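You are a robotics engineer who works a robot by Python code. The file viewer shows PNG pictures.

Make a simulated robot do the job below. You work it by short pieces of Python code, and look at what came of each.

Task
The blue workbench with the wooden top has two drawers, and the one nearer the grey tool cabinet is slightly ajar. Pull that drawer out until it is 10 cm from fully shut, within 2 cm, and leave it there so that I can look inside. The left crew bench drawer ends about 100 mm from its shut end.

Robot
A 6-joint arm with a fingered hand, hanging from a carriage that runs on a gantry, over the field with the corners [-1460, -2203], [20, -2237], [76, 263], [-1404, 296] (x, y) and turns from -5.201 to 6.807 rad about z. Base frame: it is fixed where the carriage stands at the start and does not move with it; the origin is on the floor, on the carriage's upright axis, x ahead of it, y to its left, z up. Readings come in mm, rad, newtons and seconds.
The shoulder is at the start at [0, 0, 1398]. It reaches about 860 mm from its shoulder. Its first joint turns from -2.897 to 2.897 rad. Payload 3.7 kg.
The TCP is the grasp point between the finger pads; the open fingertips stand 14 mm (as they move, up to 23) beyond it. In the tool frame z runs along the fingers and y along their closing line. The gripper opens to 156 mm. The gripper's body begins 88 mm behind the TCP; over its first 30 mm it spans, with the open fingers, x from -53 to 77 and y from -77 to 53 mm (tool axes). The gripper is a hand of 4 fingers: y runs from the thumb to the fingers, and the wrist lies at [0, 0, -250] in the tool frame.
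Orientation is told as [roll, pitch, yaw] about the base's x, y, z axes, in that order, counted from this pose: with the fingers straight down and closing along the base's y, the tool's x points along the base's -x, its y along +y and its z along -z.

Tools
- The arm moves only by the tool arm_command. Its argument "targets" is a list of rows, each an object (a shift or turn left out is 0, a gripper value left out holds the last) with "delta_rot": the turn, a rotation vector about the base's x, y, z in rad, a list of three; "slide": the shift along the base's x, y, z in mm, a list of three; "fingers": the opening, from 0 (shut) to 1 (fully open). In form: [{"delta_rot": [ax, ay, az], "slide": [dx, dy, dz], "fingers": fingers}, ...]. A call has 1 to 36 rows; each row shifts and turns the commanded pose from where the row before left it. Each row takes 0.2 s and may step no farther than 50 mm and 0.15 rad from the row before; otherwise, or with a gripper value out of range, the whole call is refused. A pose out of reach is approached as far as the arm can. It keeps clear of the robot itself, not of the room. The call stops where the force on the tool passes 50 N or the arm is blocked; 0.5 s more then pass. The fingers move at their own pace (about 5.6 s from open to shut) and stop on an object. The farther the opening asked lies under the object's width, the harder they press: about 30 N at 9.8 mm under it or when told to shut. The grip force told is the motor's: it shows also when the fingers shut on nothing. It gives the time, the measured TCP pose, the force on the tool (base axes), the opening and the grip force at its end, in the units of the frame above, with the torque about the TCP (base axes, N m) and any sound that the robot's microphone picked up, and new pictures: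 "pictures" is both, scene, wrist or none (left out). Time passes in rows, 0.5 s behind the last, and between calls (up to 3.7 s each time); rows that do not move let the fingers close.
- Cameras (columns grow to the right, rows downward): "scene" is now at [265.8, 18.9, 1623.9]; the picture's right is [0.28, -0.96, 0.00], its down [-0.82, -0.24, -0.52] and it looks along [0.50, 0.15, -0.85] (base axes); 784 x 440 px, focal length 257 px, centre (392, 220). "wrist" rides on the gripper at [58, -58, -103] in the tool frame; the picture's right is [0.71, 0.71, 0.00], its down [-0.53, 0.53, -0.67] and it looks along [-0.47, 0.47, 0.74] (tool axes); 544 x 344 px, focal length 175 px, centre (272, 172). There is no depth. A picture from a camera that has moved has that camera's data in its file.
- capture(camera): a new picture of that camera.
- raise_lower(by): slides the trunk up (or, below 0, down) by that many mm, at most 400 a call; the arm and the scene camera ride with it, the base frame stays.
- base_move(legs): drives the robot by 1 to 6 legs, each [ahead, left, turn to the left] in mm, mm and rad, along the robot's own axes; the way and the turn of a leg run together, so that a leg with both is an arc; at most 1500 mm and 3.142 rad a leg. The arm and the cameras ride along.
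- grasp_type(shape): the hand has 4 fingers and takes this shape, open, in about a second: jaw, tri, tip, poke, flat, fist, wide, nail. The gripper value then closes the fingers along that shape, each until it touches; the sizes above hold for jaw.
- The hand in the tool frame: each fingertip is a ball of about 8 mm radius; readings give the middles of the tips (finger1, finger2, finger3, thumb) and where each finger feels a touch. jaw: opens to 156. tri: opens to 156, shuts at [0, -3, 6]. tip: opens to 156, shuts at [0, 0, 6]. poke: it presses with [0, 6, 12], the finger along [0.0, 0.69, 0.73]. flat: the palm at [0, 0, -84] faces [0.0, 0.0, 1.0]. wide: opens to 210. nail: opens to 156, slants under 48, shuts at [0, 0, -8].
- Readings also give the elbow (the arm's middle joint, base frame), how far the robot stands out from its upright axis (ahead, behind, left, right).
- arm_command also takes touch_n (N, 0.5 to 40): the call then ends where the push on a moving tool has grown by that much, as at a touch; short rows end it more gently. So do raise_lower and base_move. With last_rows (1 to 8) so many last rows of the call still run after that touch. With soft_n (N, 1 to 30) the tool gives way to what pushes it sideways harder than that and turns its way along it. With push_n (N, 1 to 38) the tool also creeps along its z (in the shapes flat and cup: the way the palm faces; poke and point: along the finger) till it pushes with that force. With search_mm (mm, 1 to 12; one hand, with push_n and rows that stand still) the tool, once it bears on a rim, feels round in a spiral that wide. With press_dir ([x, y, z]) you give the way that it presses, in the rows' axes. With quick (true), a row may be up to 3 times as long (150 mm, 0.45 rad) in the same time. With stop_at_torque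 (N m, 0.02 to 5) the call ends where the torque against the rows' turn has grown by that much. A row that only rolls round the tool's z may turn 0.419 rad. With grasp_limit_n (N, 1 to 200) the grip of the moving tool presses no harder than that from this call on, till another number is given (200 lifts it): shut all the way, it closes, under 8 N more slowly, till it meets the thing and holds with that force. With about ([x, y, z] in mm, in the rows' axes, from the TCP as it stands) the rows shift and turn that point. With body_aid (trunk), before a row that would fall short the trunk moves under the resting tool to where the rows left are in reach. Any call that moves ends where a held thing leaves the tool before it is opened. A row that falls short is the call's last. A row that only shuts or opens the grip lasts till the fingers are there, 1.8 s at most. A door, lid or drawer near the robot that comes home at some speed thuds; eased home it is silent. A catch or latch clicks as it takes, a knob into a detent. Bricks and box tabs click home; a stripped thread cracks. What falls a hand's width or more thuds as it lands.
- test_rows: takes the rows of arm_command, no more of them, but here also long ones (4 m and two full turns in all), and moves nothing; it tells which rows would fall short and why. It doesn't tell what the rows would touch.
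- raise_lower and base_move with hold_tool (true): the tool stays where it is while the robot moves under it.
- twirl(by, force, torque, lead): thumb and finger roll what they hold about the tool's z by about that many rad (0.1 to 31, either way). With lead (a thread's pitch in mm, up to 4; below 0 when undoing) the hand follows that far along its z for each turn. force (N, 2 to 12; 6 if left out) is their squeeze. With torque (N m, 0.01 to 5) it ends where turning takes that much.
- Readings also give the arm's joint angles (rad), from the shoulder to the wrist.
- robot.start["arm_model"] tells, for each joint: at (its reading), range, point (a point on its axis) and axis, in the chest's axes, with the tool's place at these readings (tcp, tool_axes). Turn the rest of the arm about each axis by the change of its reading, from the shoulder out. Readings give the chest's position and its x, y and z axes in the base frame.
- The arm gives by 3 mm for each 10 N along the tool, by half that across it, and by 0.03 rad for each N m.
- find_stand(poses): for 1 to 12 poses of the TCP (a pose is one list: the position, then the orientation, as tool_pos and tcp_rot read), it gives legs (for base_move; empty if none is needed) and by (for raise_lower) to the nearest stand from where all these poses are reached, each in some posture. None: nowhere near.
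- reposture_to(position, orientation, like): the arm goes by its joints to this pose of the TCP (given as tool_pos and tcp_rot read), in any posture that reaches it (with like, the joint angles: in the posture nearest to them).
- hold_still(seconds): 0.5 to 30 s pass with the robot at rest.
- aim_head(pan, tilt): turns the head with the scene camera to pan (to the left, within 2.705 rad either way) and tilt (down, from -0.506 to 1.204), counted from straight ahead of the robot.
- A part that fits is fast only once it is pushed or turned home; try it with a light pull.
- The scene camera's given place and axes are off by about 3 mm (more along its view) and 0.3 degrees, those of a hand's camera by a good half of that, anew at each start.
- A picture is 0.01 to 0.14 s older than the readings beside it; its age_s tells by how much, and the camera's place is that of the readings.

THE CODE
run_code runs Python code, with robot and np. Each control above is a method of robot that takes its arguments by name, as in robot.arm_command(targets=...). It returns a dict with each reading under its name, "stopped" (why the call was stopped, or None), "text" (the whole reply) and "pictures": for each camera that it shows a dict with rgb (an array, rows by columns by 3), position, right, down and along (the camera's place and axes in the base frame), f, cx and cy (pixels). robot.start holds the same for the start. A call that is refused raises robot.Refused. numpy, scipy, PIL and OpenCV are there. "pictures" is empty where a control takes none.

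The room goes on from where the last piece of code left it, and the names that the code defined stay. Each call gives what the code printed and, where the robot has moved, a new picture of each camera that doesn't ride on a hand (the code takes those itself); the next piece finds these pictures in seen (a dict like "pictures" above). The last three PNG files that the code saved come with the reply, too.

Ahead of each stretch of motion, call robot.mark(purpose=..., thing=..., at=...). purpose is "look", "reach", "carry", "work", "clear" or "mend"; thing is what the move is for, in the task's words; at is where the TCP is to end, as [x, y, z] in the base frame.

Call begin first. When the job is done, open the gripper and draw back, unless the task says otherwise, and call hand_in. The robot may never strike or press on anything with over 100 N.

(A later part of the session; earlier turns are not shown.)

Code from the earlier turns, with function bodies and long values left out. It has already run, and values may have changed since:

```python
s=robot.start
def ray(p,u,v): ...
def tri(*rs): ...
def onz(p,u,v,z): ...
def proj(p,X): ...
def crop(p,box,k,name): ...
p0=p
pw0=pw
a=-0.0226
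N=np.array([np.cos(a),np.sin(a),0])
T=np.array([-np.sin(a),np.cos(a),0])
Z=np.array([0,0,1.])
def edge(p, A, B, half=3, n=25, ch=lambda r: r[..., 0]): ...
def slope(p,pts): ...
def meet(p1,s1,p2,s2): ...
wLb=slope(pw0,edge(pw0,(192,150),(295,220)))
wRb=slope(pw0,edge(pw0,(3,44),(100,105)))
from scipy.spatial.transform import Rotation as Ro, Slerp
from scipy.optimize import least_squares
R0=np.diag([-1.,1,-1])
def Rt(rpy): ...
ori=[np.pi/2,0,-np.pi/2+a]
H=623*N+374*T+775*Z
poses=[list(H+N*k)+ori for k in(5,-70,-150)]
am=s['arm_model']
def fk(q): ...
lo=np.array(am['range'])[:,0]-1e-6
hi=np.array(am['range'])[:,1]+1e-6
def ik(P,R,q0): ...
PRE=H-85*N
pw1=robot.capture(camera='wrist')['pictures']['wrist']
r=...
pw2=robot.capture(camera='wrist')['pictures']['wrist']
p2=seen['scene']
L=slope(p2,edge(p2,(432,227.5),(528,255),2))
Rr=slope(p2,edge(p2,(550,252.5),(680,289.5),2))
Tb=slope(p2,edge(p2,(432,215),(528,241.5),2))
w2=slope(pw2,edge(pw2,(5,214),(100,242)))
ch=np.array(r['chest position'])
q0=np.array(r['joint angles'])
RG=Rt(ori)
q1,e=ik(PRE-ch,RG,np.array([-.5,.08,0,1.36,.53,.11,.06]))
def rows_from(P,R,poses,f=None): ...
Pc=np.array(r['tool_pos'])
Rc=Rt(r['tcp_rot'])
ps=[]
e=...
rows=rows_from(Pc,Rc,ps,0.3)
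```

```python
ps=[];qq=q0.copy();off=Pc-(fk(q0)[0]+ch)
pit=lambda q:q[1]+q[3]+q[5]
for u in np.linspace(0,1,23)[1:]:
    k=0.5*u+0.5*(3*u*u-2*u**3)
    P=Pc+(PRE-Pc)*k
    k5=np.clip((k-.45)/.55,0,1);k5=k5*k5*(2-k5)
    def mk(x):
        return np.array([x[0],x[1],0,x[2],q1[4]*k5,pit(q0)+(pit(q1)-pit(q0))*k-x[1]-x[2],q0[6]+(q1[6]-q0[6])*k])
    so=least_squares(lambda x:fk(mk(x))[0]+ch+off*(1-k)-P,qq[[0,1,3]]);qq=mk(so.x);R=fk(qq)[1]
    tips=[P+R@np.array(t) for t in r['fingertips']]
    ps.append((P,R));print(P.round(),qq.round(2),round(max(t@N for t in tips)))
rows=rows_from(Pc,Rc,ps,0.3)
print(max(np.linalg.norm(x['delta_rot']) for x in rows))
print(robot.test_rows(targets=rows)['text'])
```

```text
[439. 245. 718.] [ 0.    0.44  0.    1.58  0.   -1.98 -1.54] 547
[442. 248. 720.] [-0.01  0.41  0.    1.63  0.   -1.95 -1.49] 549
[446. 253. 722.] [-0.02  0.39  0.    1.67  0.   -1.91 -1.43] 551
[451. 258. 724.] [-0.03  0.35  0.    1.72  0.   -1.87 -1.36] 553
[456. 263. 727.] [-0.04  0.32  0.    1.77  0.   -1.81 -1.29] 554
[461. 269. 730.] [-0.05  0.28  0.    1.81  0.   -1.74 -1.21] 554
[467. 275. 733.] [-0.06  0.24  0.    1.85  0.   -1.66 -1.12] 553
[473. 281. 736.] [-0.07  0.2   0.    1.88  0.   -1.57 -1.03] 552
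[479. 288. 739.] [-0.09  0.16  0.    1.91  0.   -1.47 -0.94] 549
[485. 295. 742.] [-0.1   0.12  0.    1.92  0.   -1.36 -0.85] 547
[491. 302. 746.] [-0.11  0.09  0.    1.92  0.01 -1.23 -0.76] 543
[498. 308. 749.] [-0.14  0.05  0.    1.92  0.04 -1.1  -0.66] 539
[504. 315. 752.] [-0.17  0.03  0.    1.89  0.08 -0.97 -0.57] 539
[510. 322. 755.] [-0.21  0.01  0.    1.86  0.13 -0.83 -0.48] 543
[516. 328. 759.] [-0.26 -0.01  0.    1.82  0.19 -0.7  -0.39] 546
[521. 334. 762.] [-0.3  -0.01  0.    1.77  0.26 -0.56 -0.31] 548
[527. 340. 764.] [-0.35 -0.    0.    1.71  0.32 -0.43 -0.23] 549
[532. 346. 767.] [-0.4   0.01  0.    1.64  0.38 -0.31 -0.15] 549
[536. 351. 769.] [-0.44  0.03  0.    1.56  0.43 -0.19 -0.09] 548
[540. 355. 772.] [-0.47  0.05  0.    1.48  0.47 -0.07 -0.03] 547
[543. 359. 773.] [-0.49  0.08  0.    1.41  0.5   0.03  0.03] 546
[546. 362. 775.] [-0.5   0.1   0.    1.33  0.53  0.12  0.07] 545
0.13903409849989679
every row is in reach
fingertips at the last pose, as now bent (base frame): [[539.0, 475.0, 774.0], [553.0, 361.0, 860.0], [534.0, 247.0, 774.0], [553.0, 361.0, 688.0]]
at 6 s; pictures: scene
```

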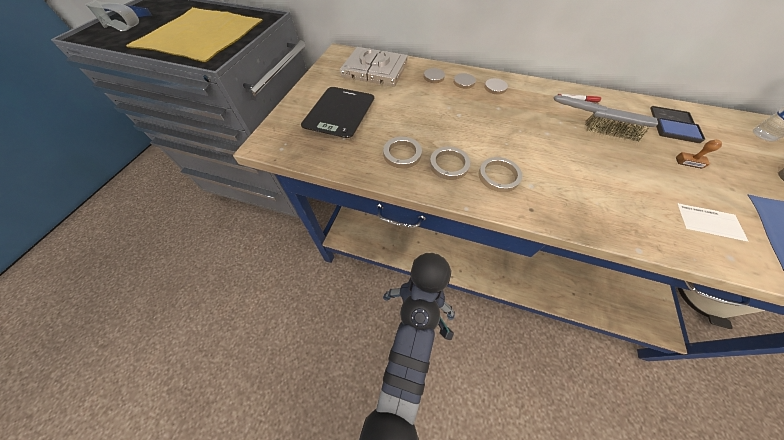

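```python
robot.mark(purpose='reach',thing='handle of the left crew bench drawer',at=[float(x) for x in PRE.round()])
r=robot.arm_command(targets=rows,pictures='both');print(r['text'])
pw3=r['pictures']['wrist'];p3=r['pictures']['scene']
crop(pw3,(0,0,544,344),3,'a.png');crop(p3,(330,180,470,290),9,'b.png')
print(proj(pw3,H)*3)
```

```text
time: 10.9
tool_pos: [548.6, 361.3, 773.1]
tcp_rot: [1.573, -0.002, -1.589]
contact_force: [0.5, -0.5, -0.3]
wrist_torque: [-0.02, 0.01, 0.03]
gripper_width: 46.6
finger_force: 0.1
shape: tip
fingertips: [[111.6, 0.0, -9.0], [-0.8, 31.1, 6.0], [-111.9, -0.2, -7.9], [0.1, -31.2, 5.6]]
joint angles: [-0.496, 0.103, 0.0, 1.328, 0.518, 0.124, 0.068]
elbow: [58.5, 281.2, 844.5]
joints allow a turn about the tool's z of: [2.793, -2.967]
trunk travel left (down, up): [-244.0, 435.0]
robot x, y, heading: [3.2, 246.1, 0.005]
stands out: [565.0, 94.0, 238.0, 94.0]
chest position: [-0.1, 246.7, 1178.4]
chest axes: [[1.0, 0.0, 0.0], [0.0, 1.0, -0.0001], [0.0, 0.0001, 1.0]]
head pan, tilt: [0.281, 1.019]
[815.61637721 344.40033475]
at 11 s; pictures: scene, a.png, b.png
```

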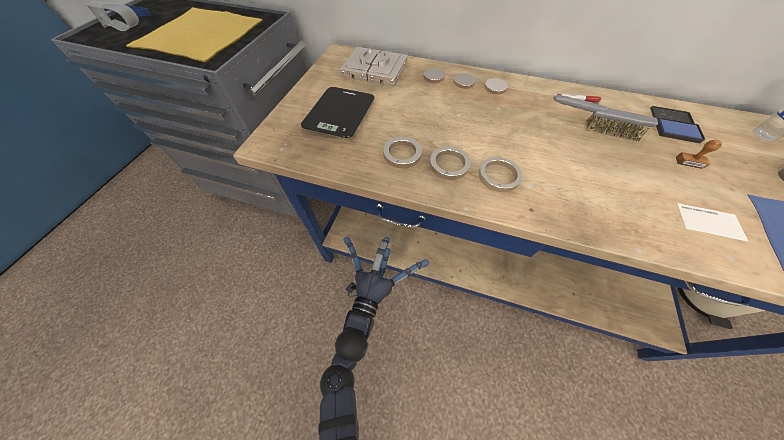

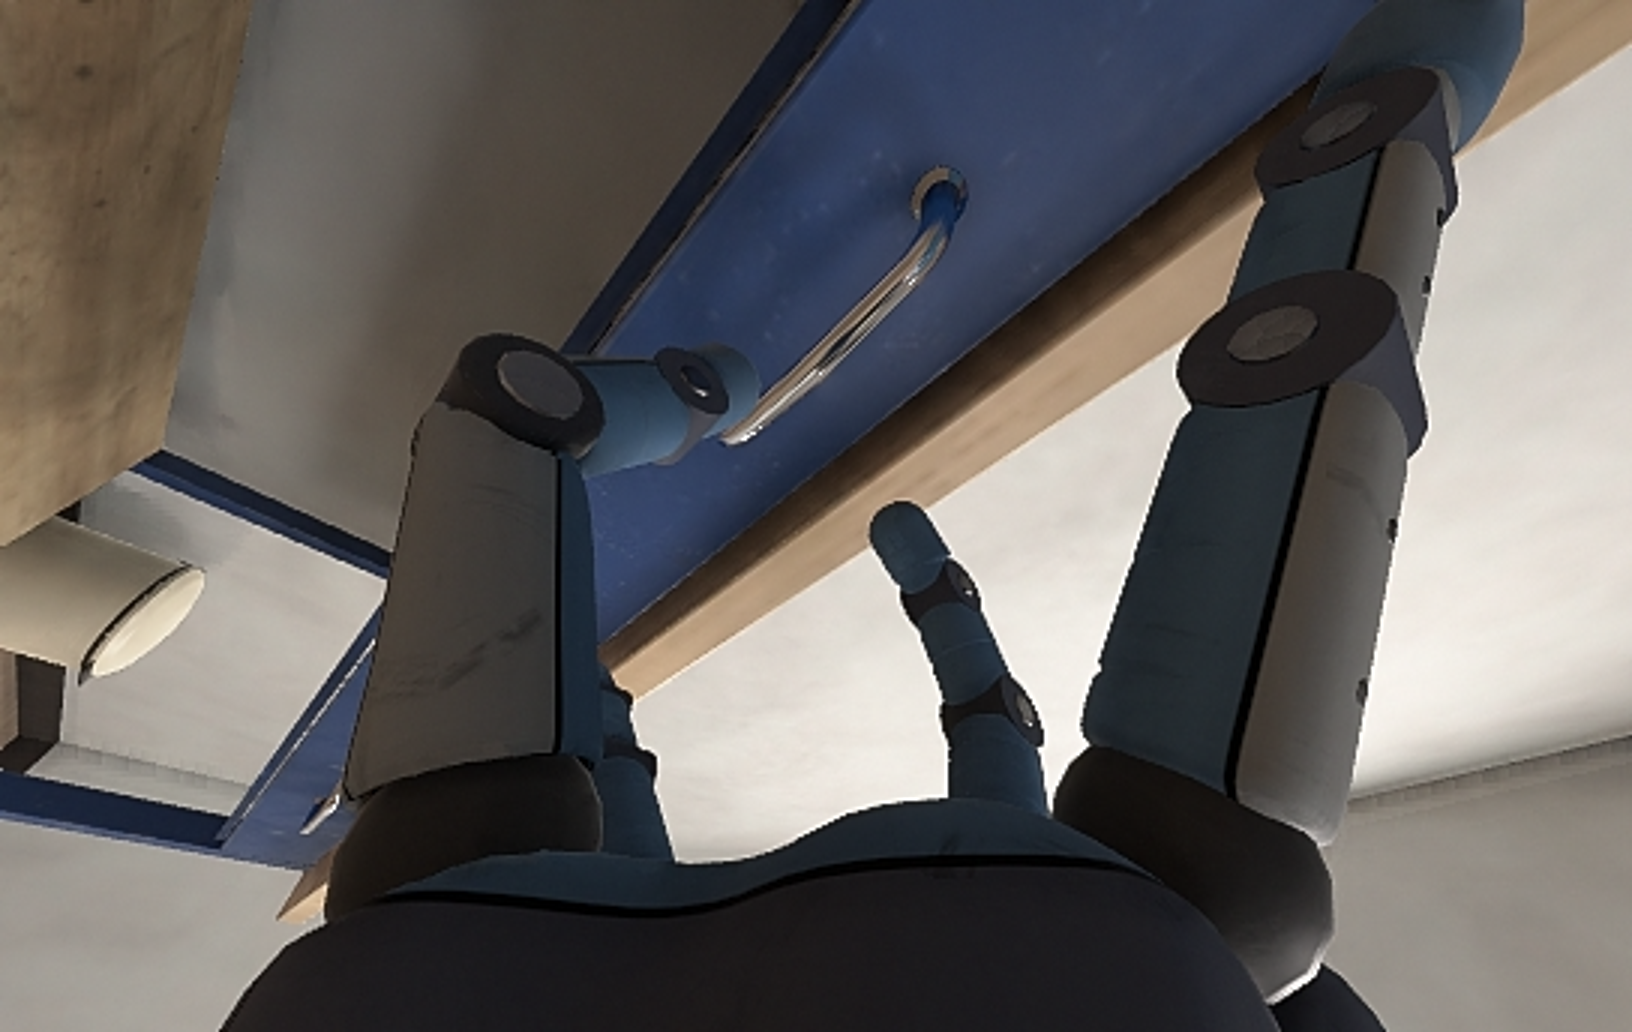

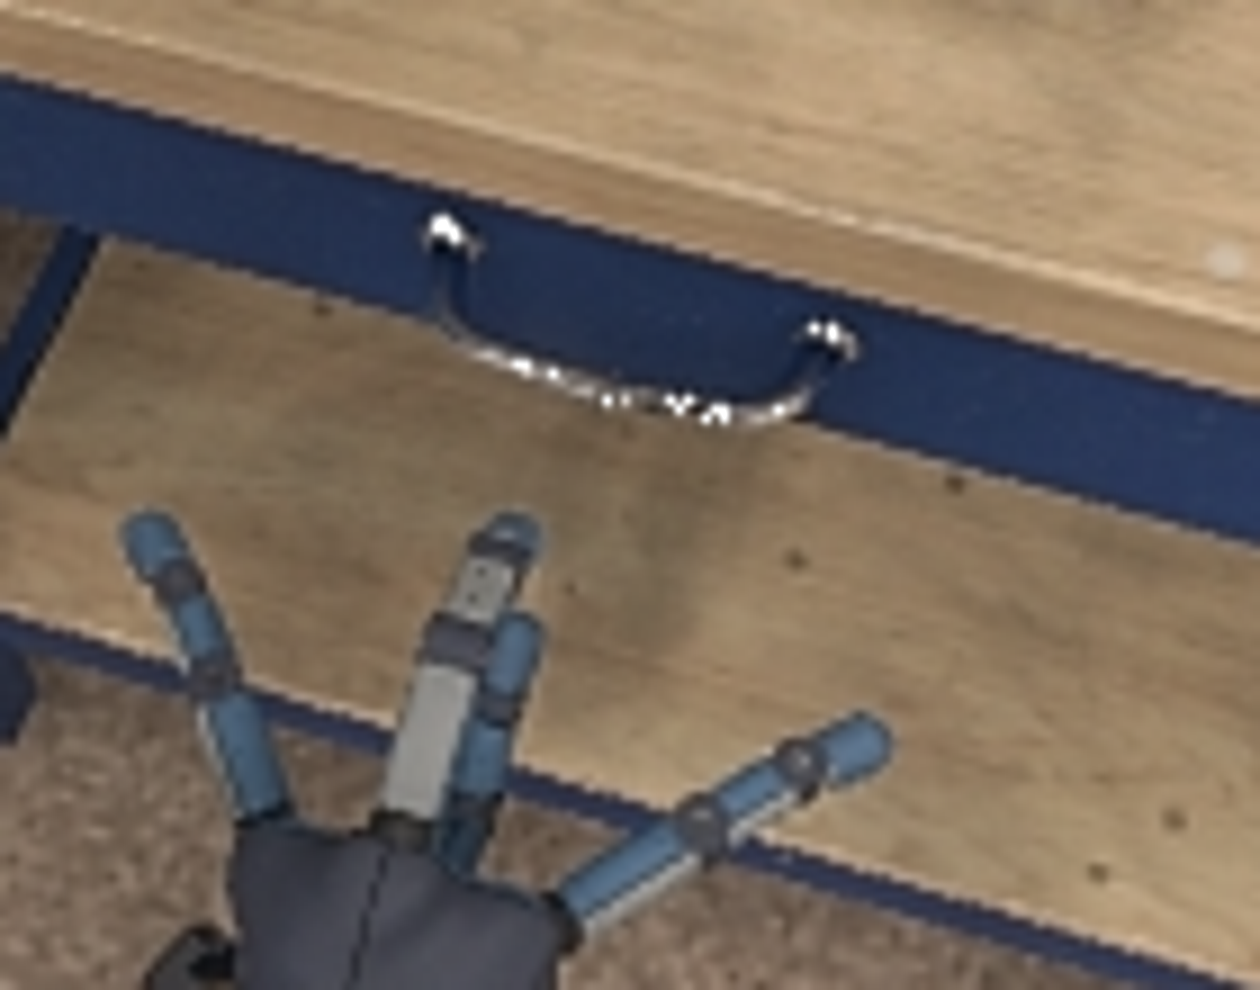

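```python
F=tri(ray(pw3,939/3,195/3),ray(p2,370+185/18,195+205/18),ray(pw1,256.5,212));print(F,F[0]@N,F[0]@T)
for wp in[(840,335),(825,352),(810,368)]:
    B=tri(ray(pw3,wp[0]/3,wp[1]/3),ray(p2,370+500/18,195+510/18));print(B,B[0]@N,B[0]@T)
B=tri(ray(pw3,825/3,352/3),ray(pw1,243,188));print(B,B[0]@N,B[0]@T)
def sl2(p,pts):
    rr=[ray(p,*q)[1] for q in pts];return np.median([(d@N)/-d[2] for d in rr])
w3=sl2(pw3,[(850/3,18/3),(615/3,340/3)]);print('front bottom',meet(pw3,w3,pw0,wLb[0]),meet(pw3,w3,p2,L[0]))
```

```text
(array([670.4, 419.4, 777.6]), [1.4, 1.5, 1.6]) 660.7511673824029 434.4426484621323
(array([632.3, 360.9, 777.7]), [7.5, 7.5]) 623.9828844031778 375.0966008535541
(array([630.6, 356.8, 778.7]), [3.6, 3.6]) 622.375970643064 370.95923113747165
(array([628.7, 352.9, 779.3]), [0.3, 0.3]) 620.5645883415389 367.0172907323257
(array([631.6, 351.5, 774.2]), [10.2, 10.2]) 623.4954850777218 365.683182670049
front bottom (np.float64(659.2), np.float64(720.7)) (np.float64(663.3), np.float64(720.8))
at 11 s; pictures: none, as the robot has not moved
```

```python
G=626*N+371*T+778*Z
robot.mark(purpose='reach',thing='handle of the left crew bench drawer',at=[float(x) for x in G.round()])
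def line(d,n,f=None):
    u=np.linspace(0,1,n+1);k=np.diff(0.3*u+0.7*(3*u*u-2*u**3))
    return [dict(slide=[float(x) for x in d*w],**({} if f is None else {'fingers':f})) for w in k]
rows=line(G-np.array(r['tool_pos']),8,0.22)+[{'fingers':0.0},{'fingers':0.0}]
r=robot.arm_command(targets=rows,pictures='both');print(r['text'])
pw4=r['pictures']['wrist'];p4=r['pictures']['scene']
crop(pw4,(0,0,544,344),3,'a.png');crop(p4,(330,180,470,290),9,'b.png')
print(L,slope(p4,edge(p4,(445,231.3),(528,255),2)))
```

```text
time: 15.0
tool_pos: [634.1, 357.2, 779.0]
tcp_rot: [1.576, -0.003, -1.591]
contact_force: [2.9, -0.1, -1.0]
mean force: [2.81, -0.35, 0.22]
wrist_torque: [-0.01, 0.03, -0.02]
gripper_width: 1.4
finger_force: 30.2
shape: tip
fingertips: [[106.0, -0.2, -4.3], [-0.1, 2.1, 3.4], [-105.7, 0.1, -3.9], [-0.3, -5.0, 5.0]]
joint angles: [-0.363, 0.367, 0.0, 0.97, 0.391, 0.22, 0.087]
elbow: [143.8, 300.9, 873.5]
joints allow a turn about the tool's z of: [2.793, -2.967]
trunk travel left (down, up): [-244.0, 435.0]
robot x, y, heading: [3.2, 246.1, 0.005]
stands out: [650.0, 94.0, 228.0, 94.0]
chest position: [0.3, 246.8, 1178.4]
chest axes: [[1.0, 0.0, 0.0004], [0.0, 1.0, -0.0001], [-0.0004, 0.0001, 1.0]]
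head pan, tilt: [0.281, 1.019]
(np.float64(0.5905577948224106), np.float64(0.003690831433804158), np.float64(0.00901368969195504)) (np.float64(0.5915436368863481), np.float64(0.005365464879028168), np.float64(0.01067733585662134))
at 15 s; pictures: scene, a.png, b.png
```

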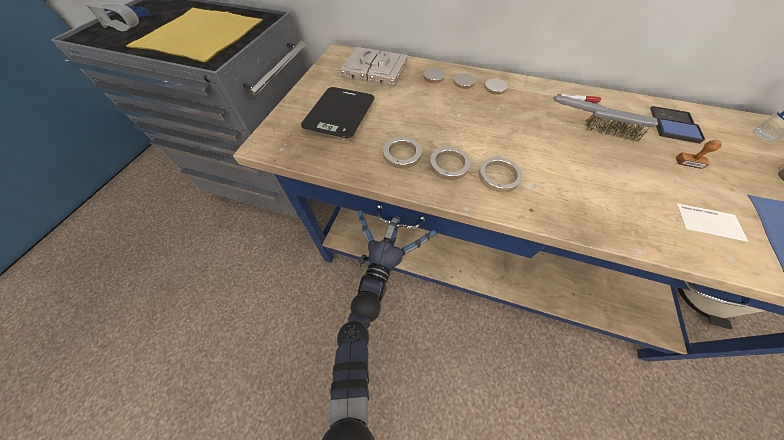

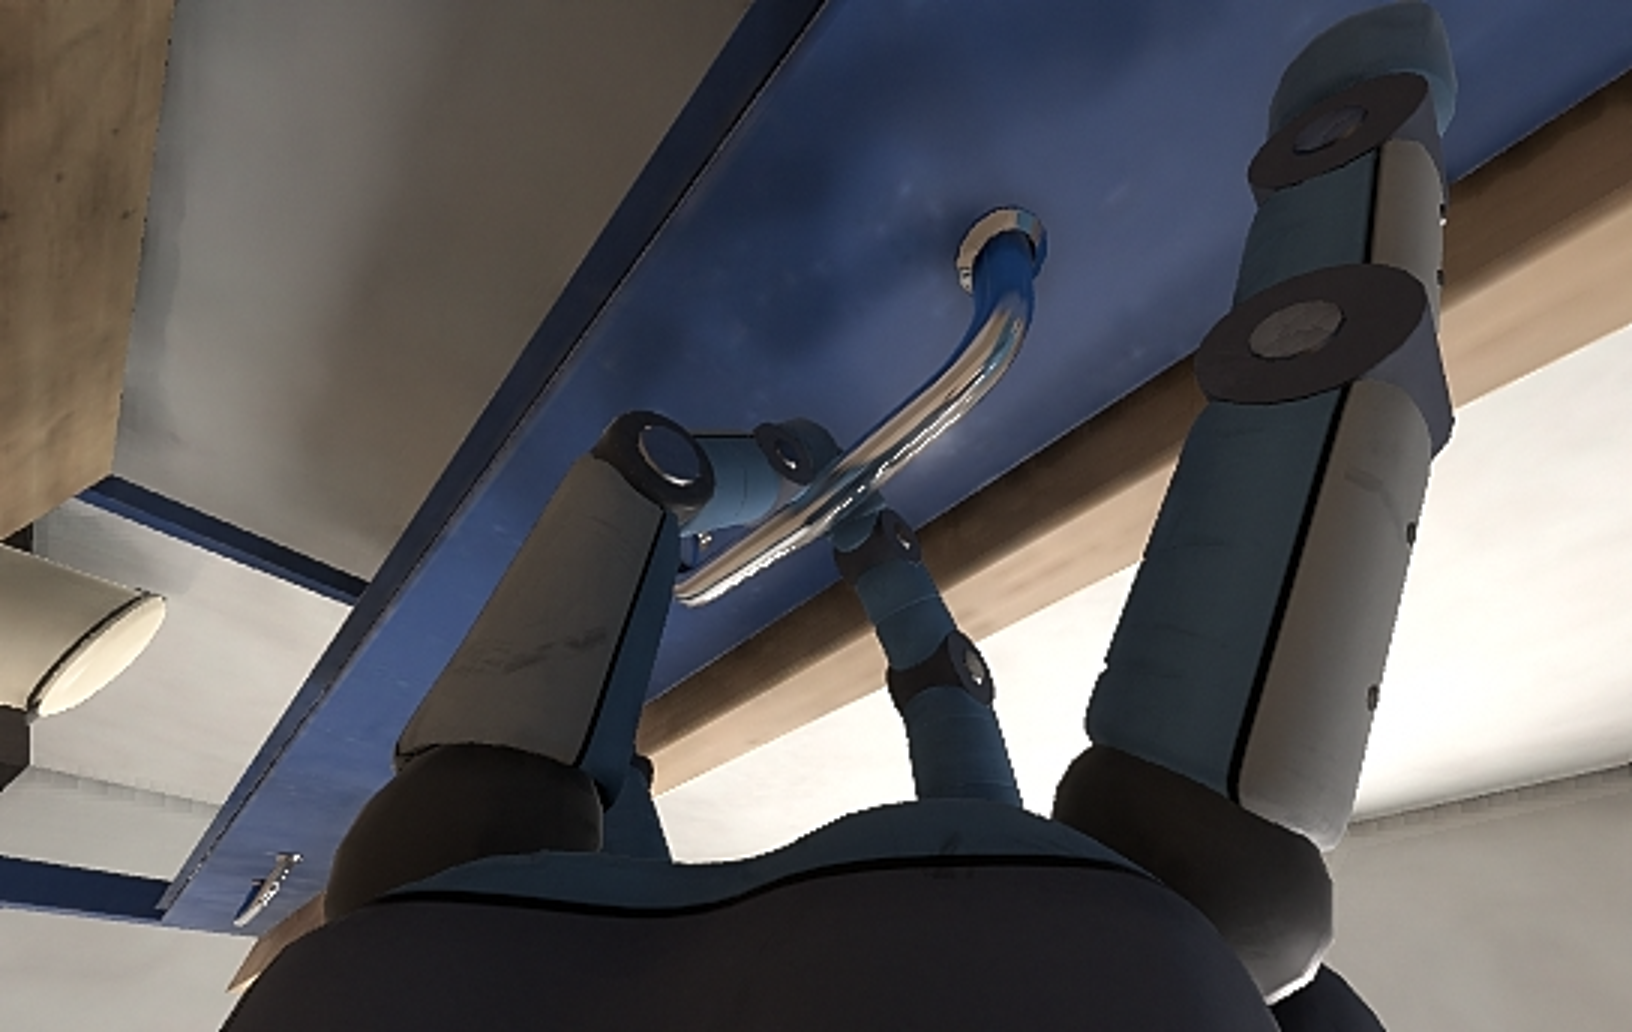

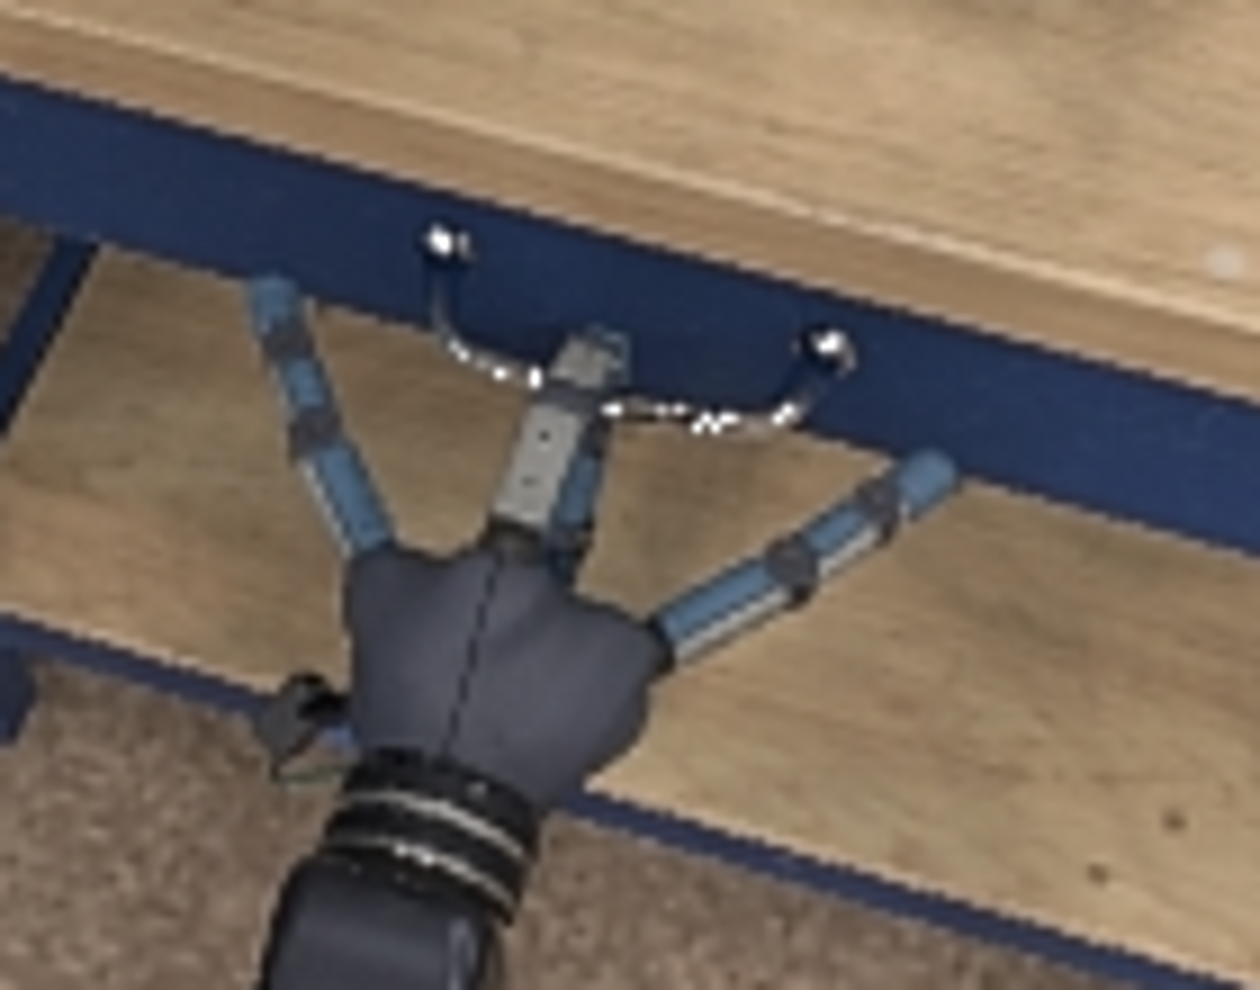

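```python
Pg=np.array(r['tool_pos']);E=Pg-68*N
robot.mark(purpose='work',thing='left crew bench drawer',at=[float(x) for x in E.round()])
r=robot.arm_command(targets=line(-68*N,11),pictures='both');print(r['text'])
pw5=r['pictures']['wrist'];p5=r['pictures']['scene']
crop(pw5,(0,0,544,344),3,'a.png');crop(p5,(250,160,600,320),4,'b.png')
print('moved',(np.array(r['tool_pos'])-Pg)@N)
```

```text
time: 17.6
tool_pos: [567.2, 358.8, 780.8]
tcp_rot: [1.576, -0.003, -1.59]
contact_force: [4.2, -1.0, -0.2]
wrist_torque: [0.02, 0.01, 0.02]
gripper_width: 1.7
finger_force: 30.1
shape: tip
fingertips: [[90.1, -0.7, 5.1], [-0.4, 3.0, 2.7], [-89.4, 0.5, 4.9], [-0.2, -5.7, 6.0]]
joint angles: [-0.454, 0.147, 0.0, 1.293, 0.475, 0.119, 0.059]
elbow: [76.7, 282.8, 844.7]
joints allow a turn about the tool's z of: [2.793, -2.967]
trunk travel left (down, up): [-244.0, 435.0]
robot x, y, heading: [3.2, 246.1, 0.005]
stands out: [583.0, 94.0, 212.0, 94.0]
chest position: [0.5, 247.6, 1177.9]
chest axes: [[1.0, 0.0, 0.0007], [0.0, 1.0, -0.0001], [-0.0007, 0.0001, 1.0]]
head pan, tilt: [0.281, 1.019]
moved -66.91907272707716
at 18 s; pictures: scene, a.png, b.png
```

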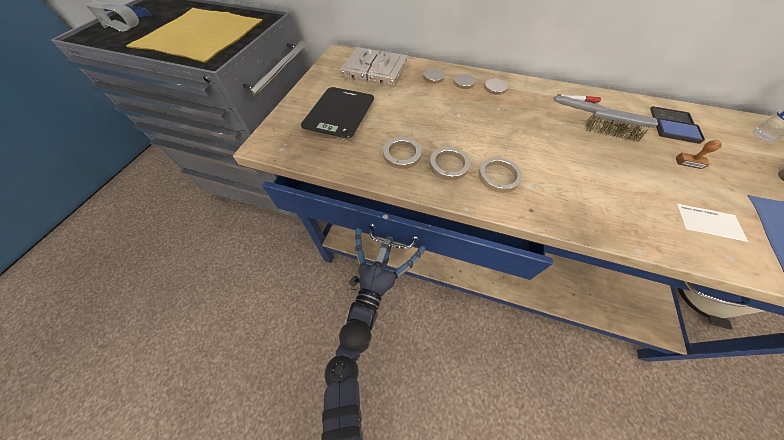

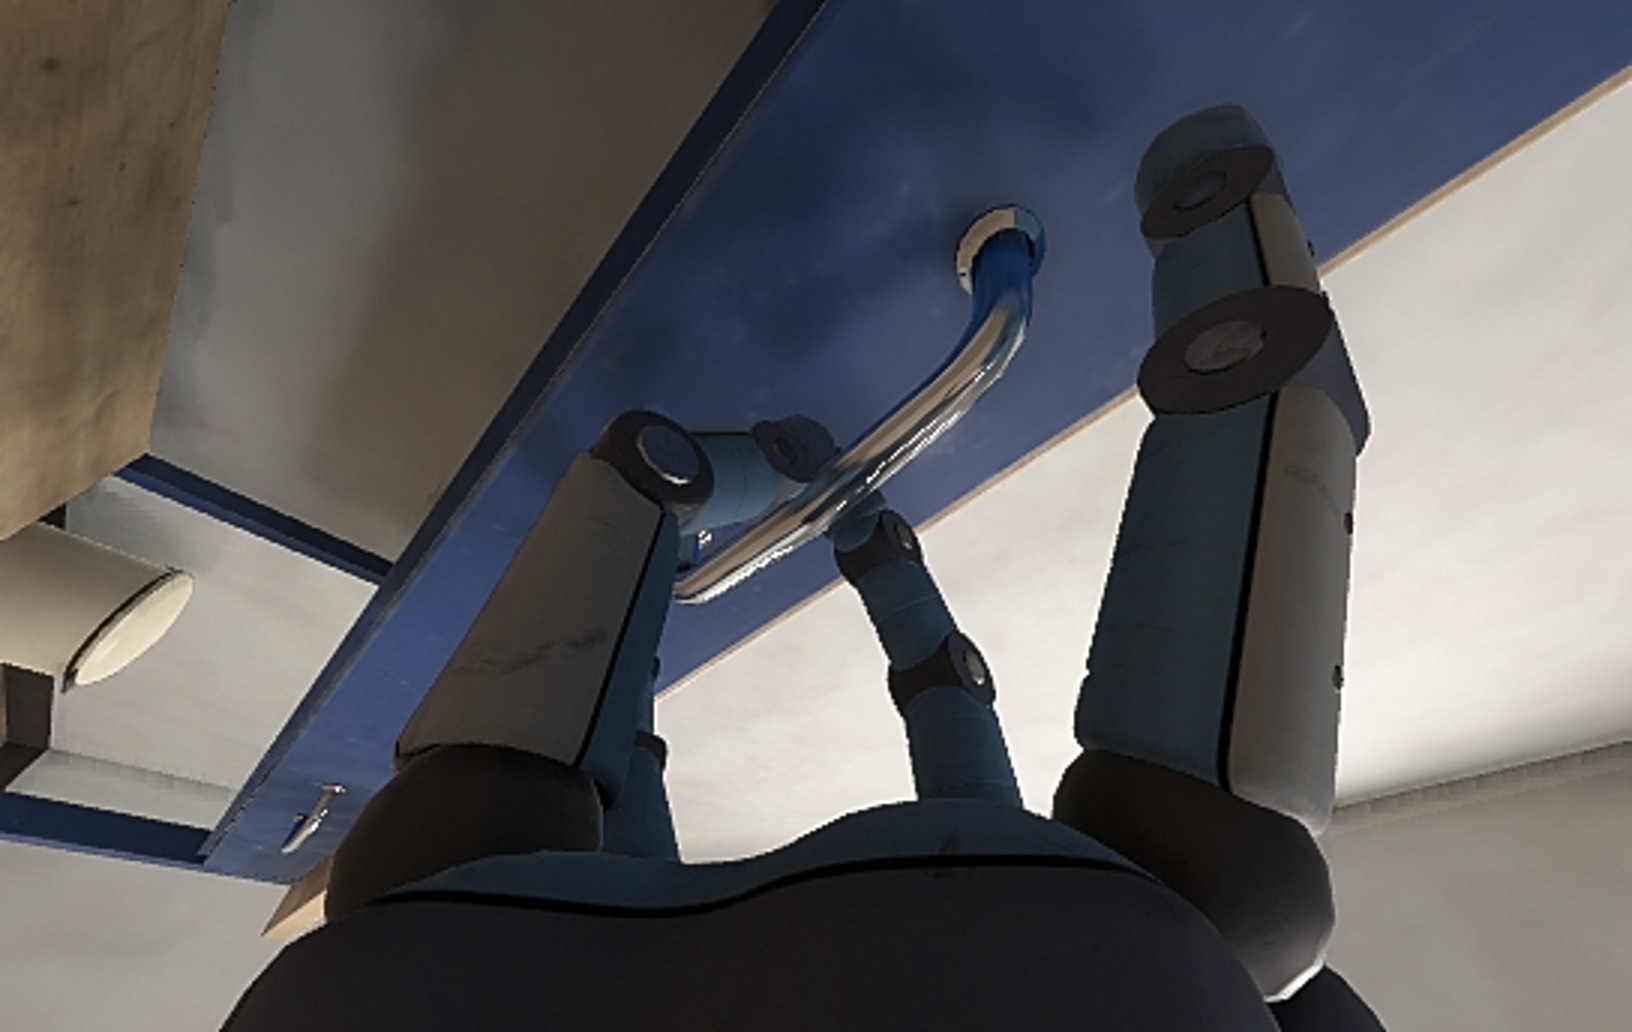

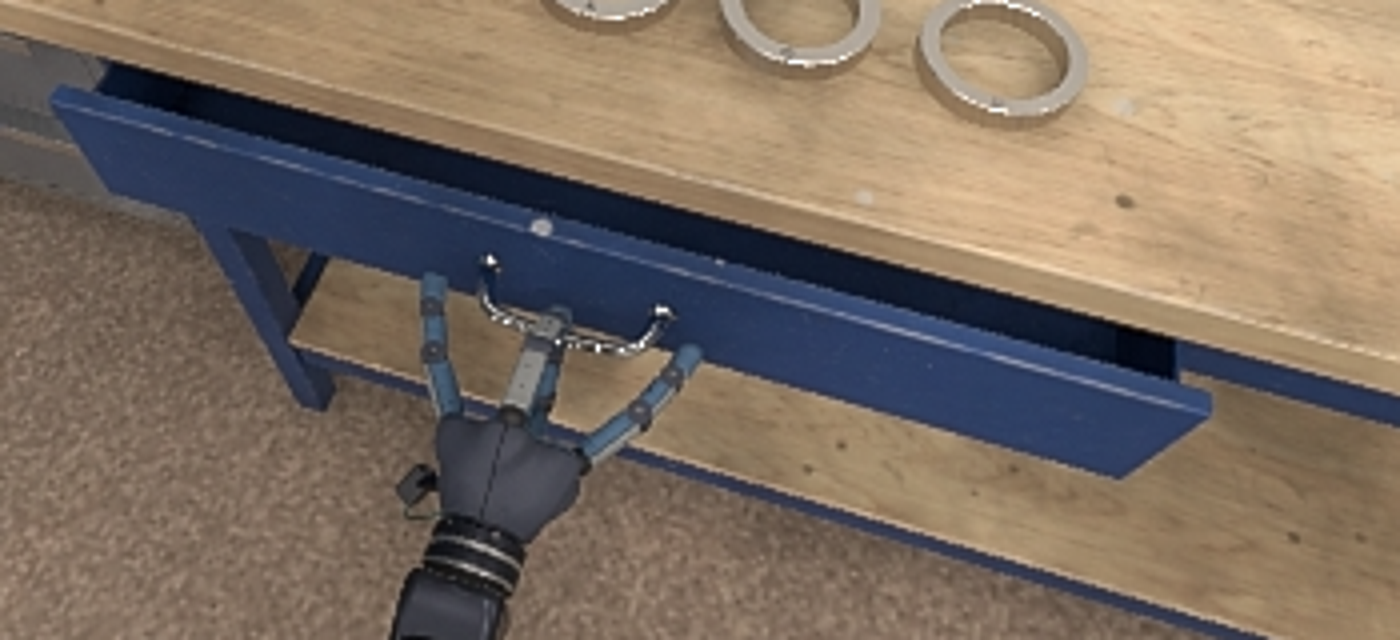

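```python
def opening(p,A,B,z=720):
    l=np.array([onz(p,*q,z) for q in edge(p,A,B,3,40)]);rr=np.array([onz(p,*q,z) for q in edge(p,(556,254.5),(675,288),2.5,40)])
    fl=np.polyfit(l@T,l@N,1);fr=np.polyfit(rr@T,rr@N,1)
    return round(np.polyval(fr,-30)-np.polyval(fl,-30),1),fl.round(4),fr.round(4),round(float(np.std(np.polyval(fl,l@T)-l@N)),2)
print('before',opening(p2,(435,230.3),(526,256.3)))
print('now',opening(p5,(432,251.5),(526,278.5)))
```

```text
before (np.float64(31.2), array([4.900000e-03, 6.606499e+02]), array([1.24000e-02, 6.92054e+02]), 0.49)
now (np.float64(99.5), array([2.700000e-03, 5.915634e+02]), array([8.800000e-03, 6.912646e+02]), 0.53)
at 18 s; pictures: none, as the robot has not moved
```

```python
Pn=np.array(r['tool_pos'])
rows=[{'fingers':0.25}]+line(-100*N,12,1.0)+[{'fingers':1.0}]
t=robot.test_rows(targets=rows)['text'];print(t)
if t.startswith('every row'):
    robot.mark(purpose='clear',thing='left crew bench drawer',at=[float(x) for x in (Pn-100*N).round()])
    r=robot.arm_command(targets=rows,pictures='both');print(r['text'])
    p6=r['pictures']['scene'];print('now',opening(p6,(432,251.5),(526,278.5)))
    crop(r['pictures']['wrist'],(0,0,544,344),2,'a.png');crop(p6,(0,0,784,440),2,'b.png')
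```

```text
every row is in reach
fingertips at the last pose, as now bent (base frame): [[471.0, 450.0, 779.0], [467.0, 360.0, 782.0], [467.0, 270.0, 779.0], [469.0, 360.0, 773.0]]
time: 21.7
tool_pos: [464.5, 361.2, 778.1]
tcp_rot: [1.573, -0.002, -1.589]
contact_force: [0.1, -0.4, -0.4]
wrist_torque: [0.0, 0.01, 0.05]
gripper_width: 154.6
finger_force: 0.1
shape: tip
fingertips: [[114.5, 0.5, -11.0], [-0.4, 86.9, 6.0], [-115.5, 0.8, -11.5], [0.1, -85.7, 5.9]]
joint angles: [-0.709, -0.112, 0.0, 1.588, 0.73, 0.072, 0.061]
elbow: [-3.0, 244.5, 835.6]
joints allow a turn about the tool's z of: [2.793, -2.967]
trunk travel left (down, up): [-244.0, 435.0]
robot x, y, heading: [3.2, 246.1, 0.005]
stands out: [480.0, 94.0, 240.0, 94.0]
chest position: [-0.0, 246.4, 1176.9]
chest axes: [[1.0, 0.0, 0.0001], [0.0, 1.0, 0.0], [-0.0001, 0.0, 1.0]]
head pan, tilt: [0.281, 1.019]
now (np.float64(100.7), array([4.900000e-03, 5.909569e+02]), array([1.200000e-02, 6.918665e+02]), 0.44)
at 22 s; pictures: scene, a.png, b.png
```

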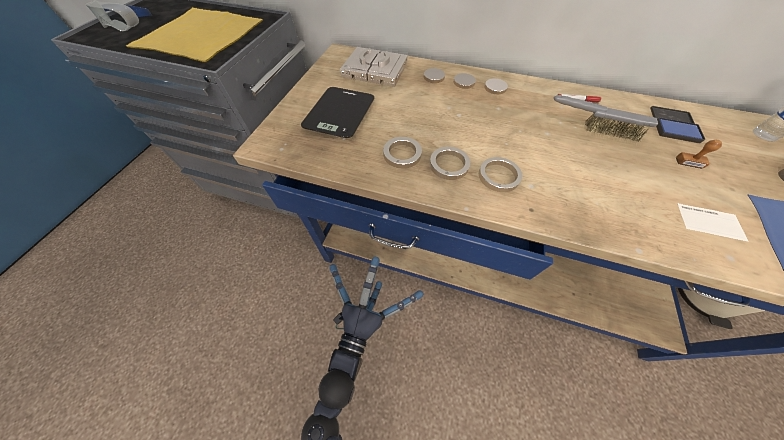

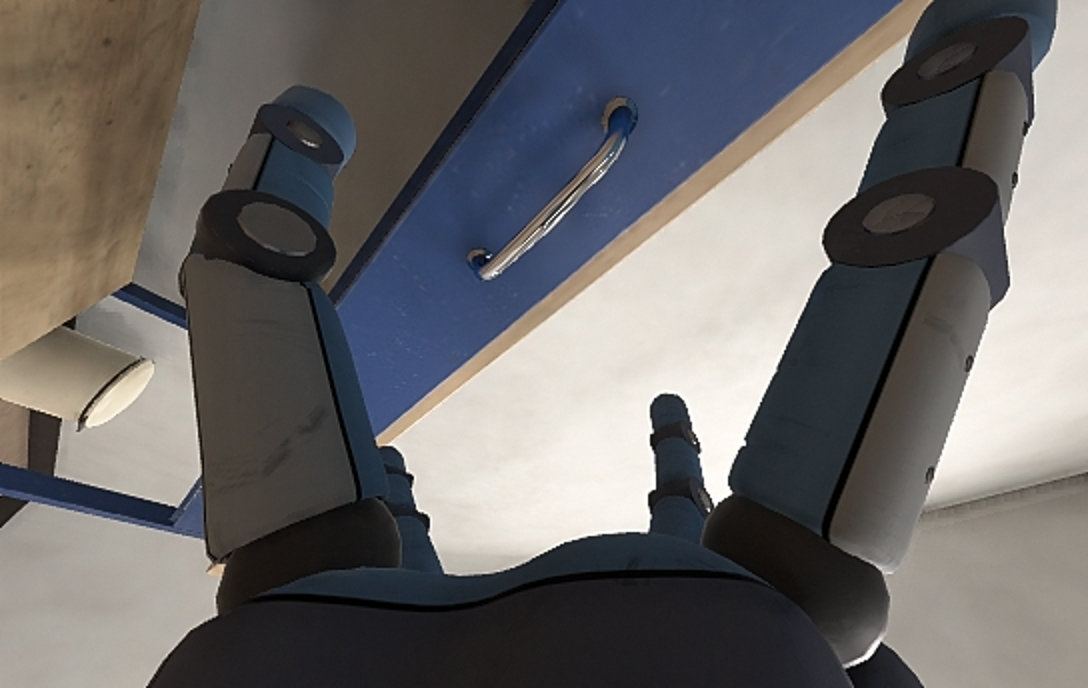

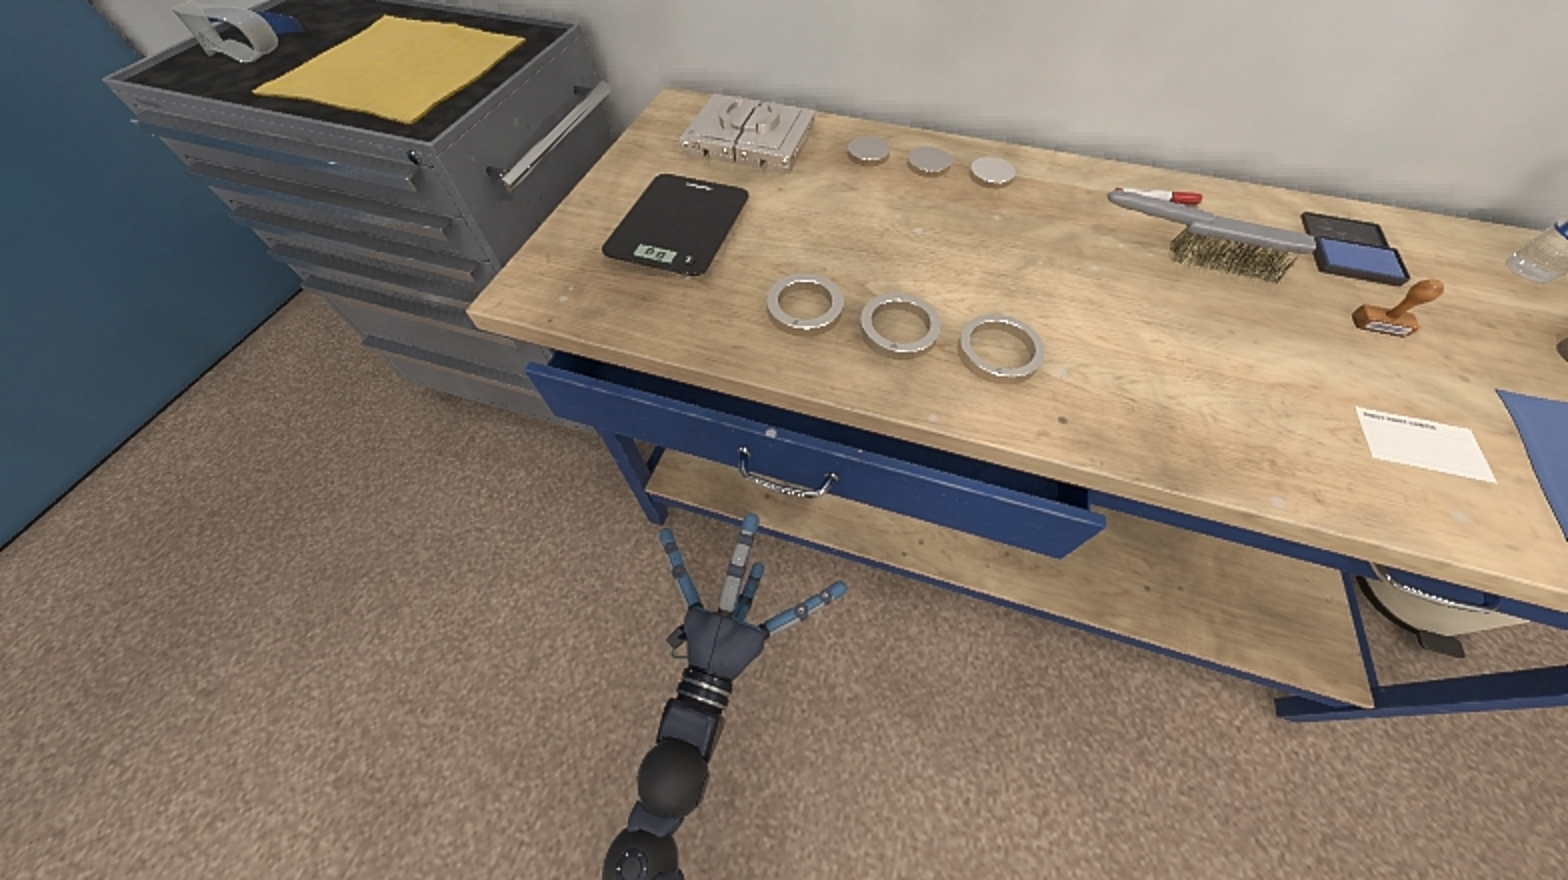

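Request:
hand_in()

```text
Handed in.
```

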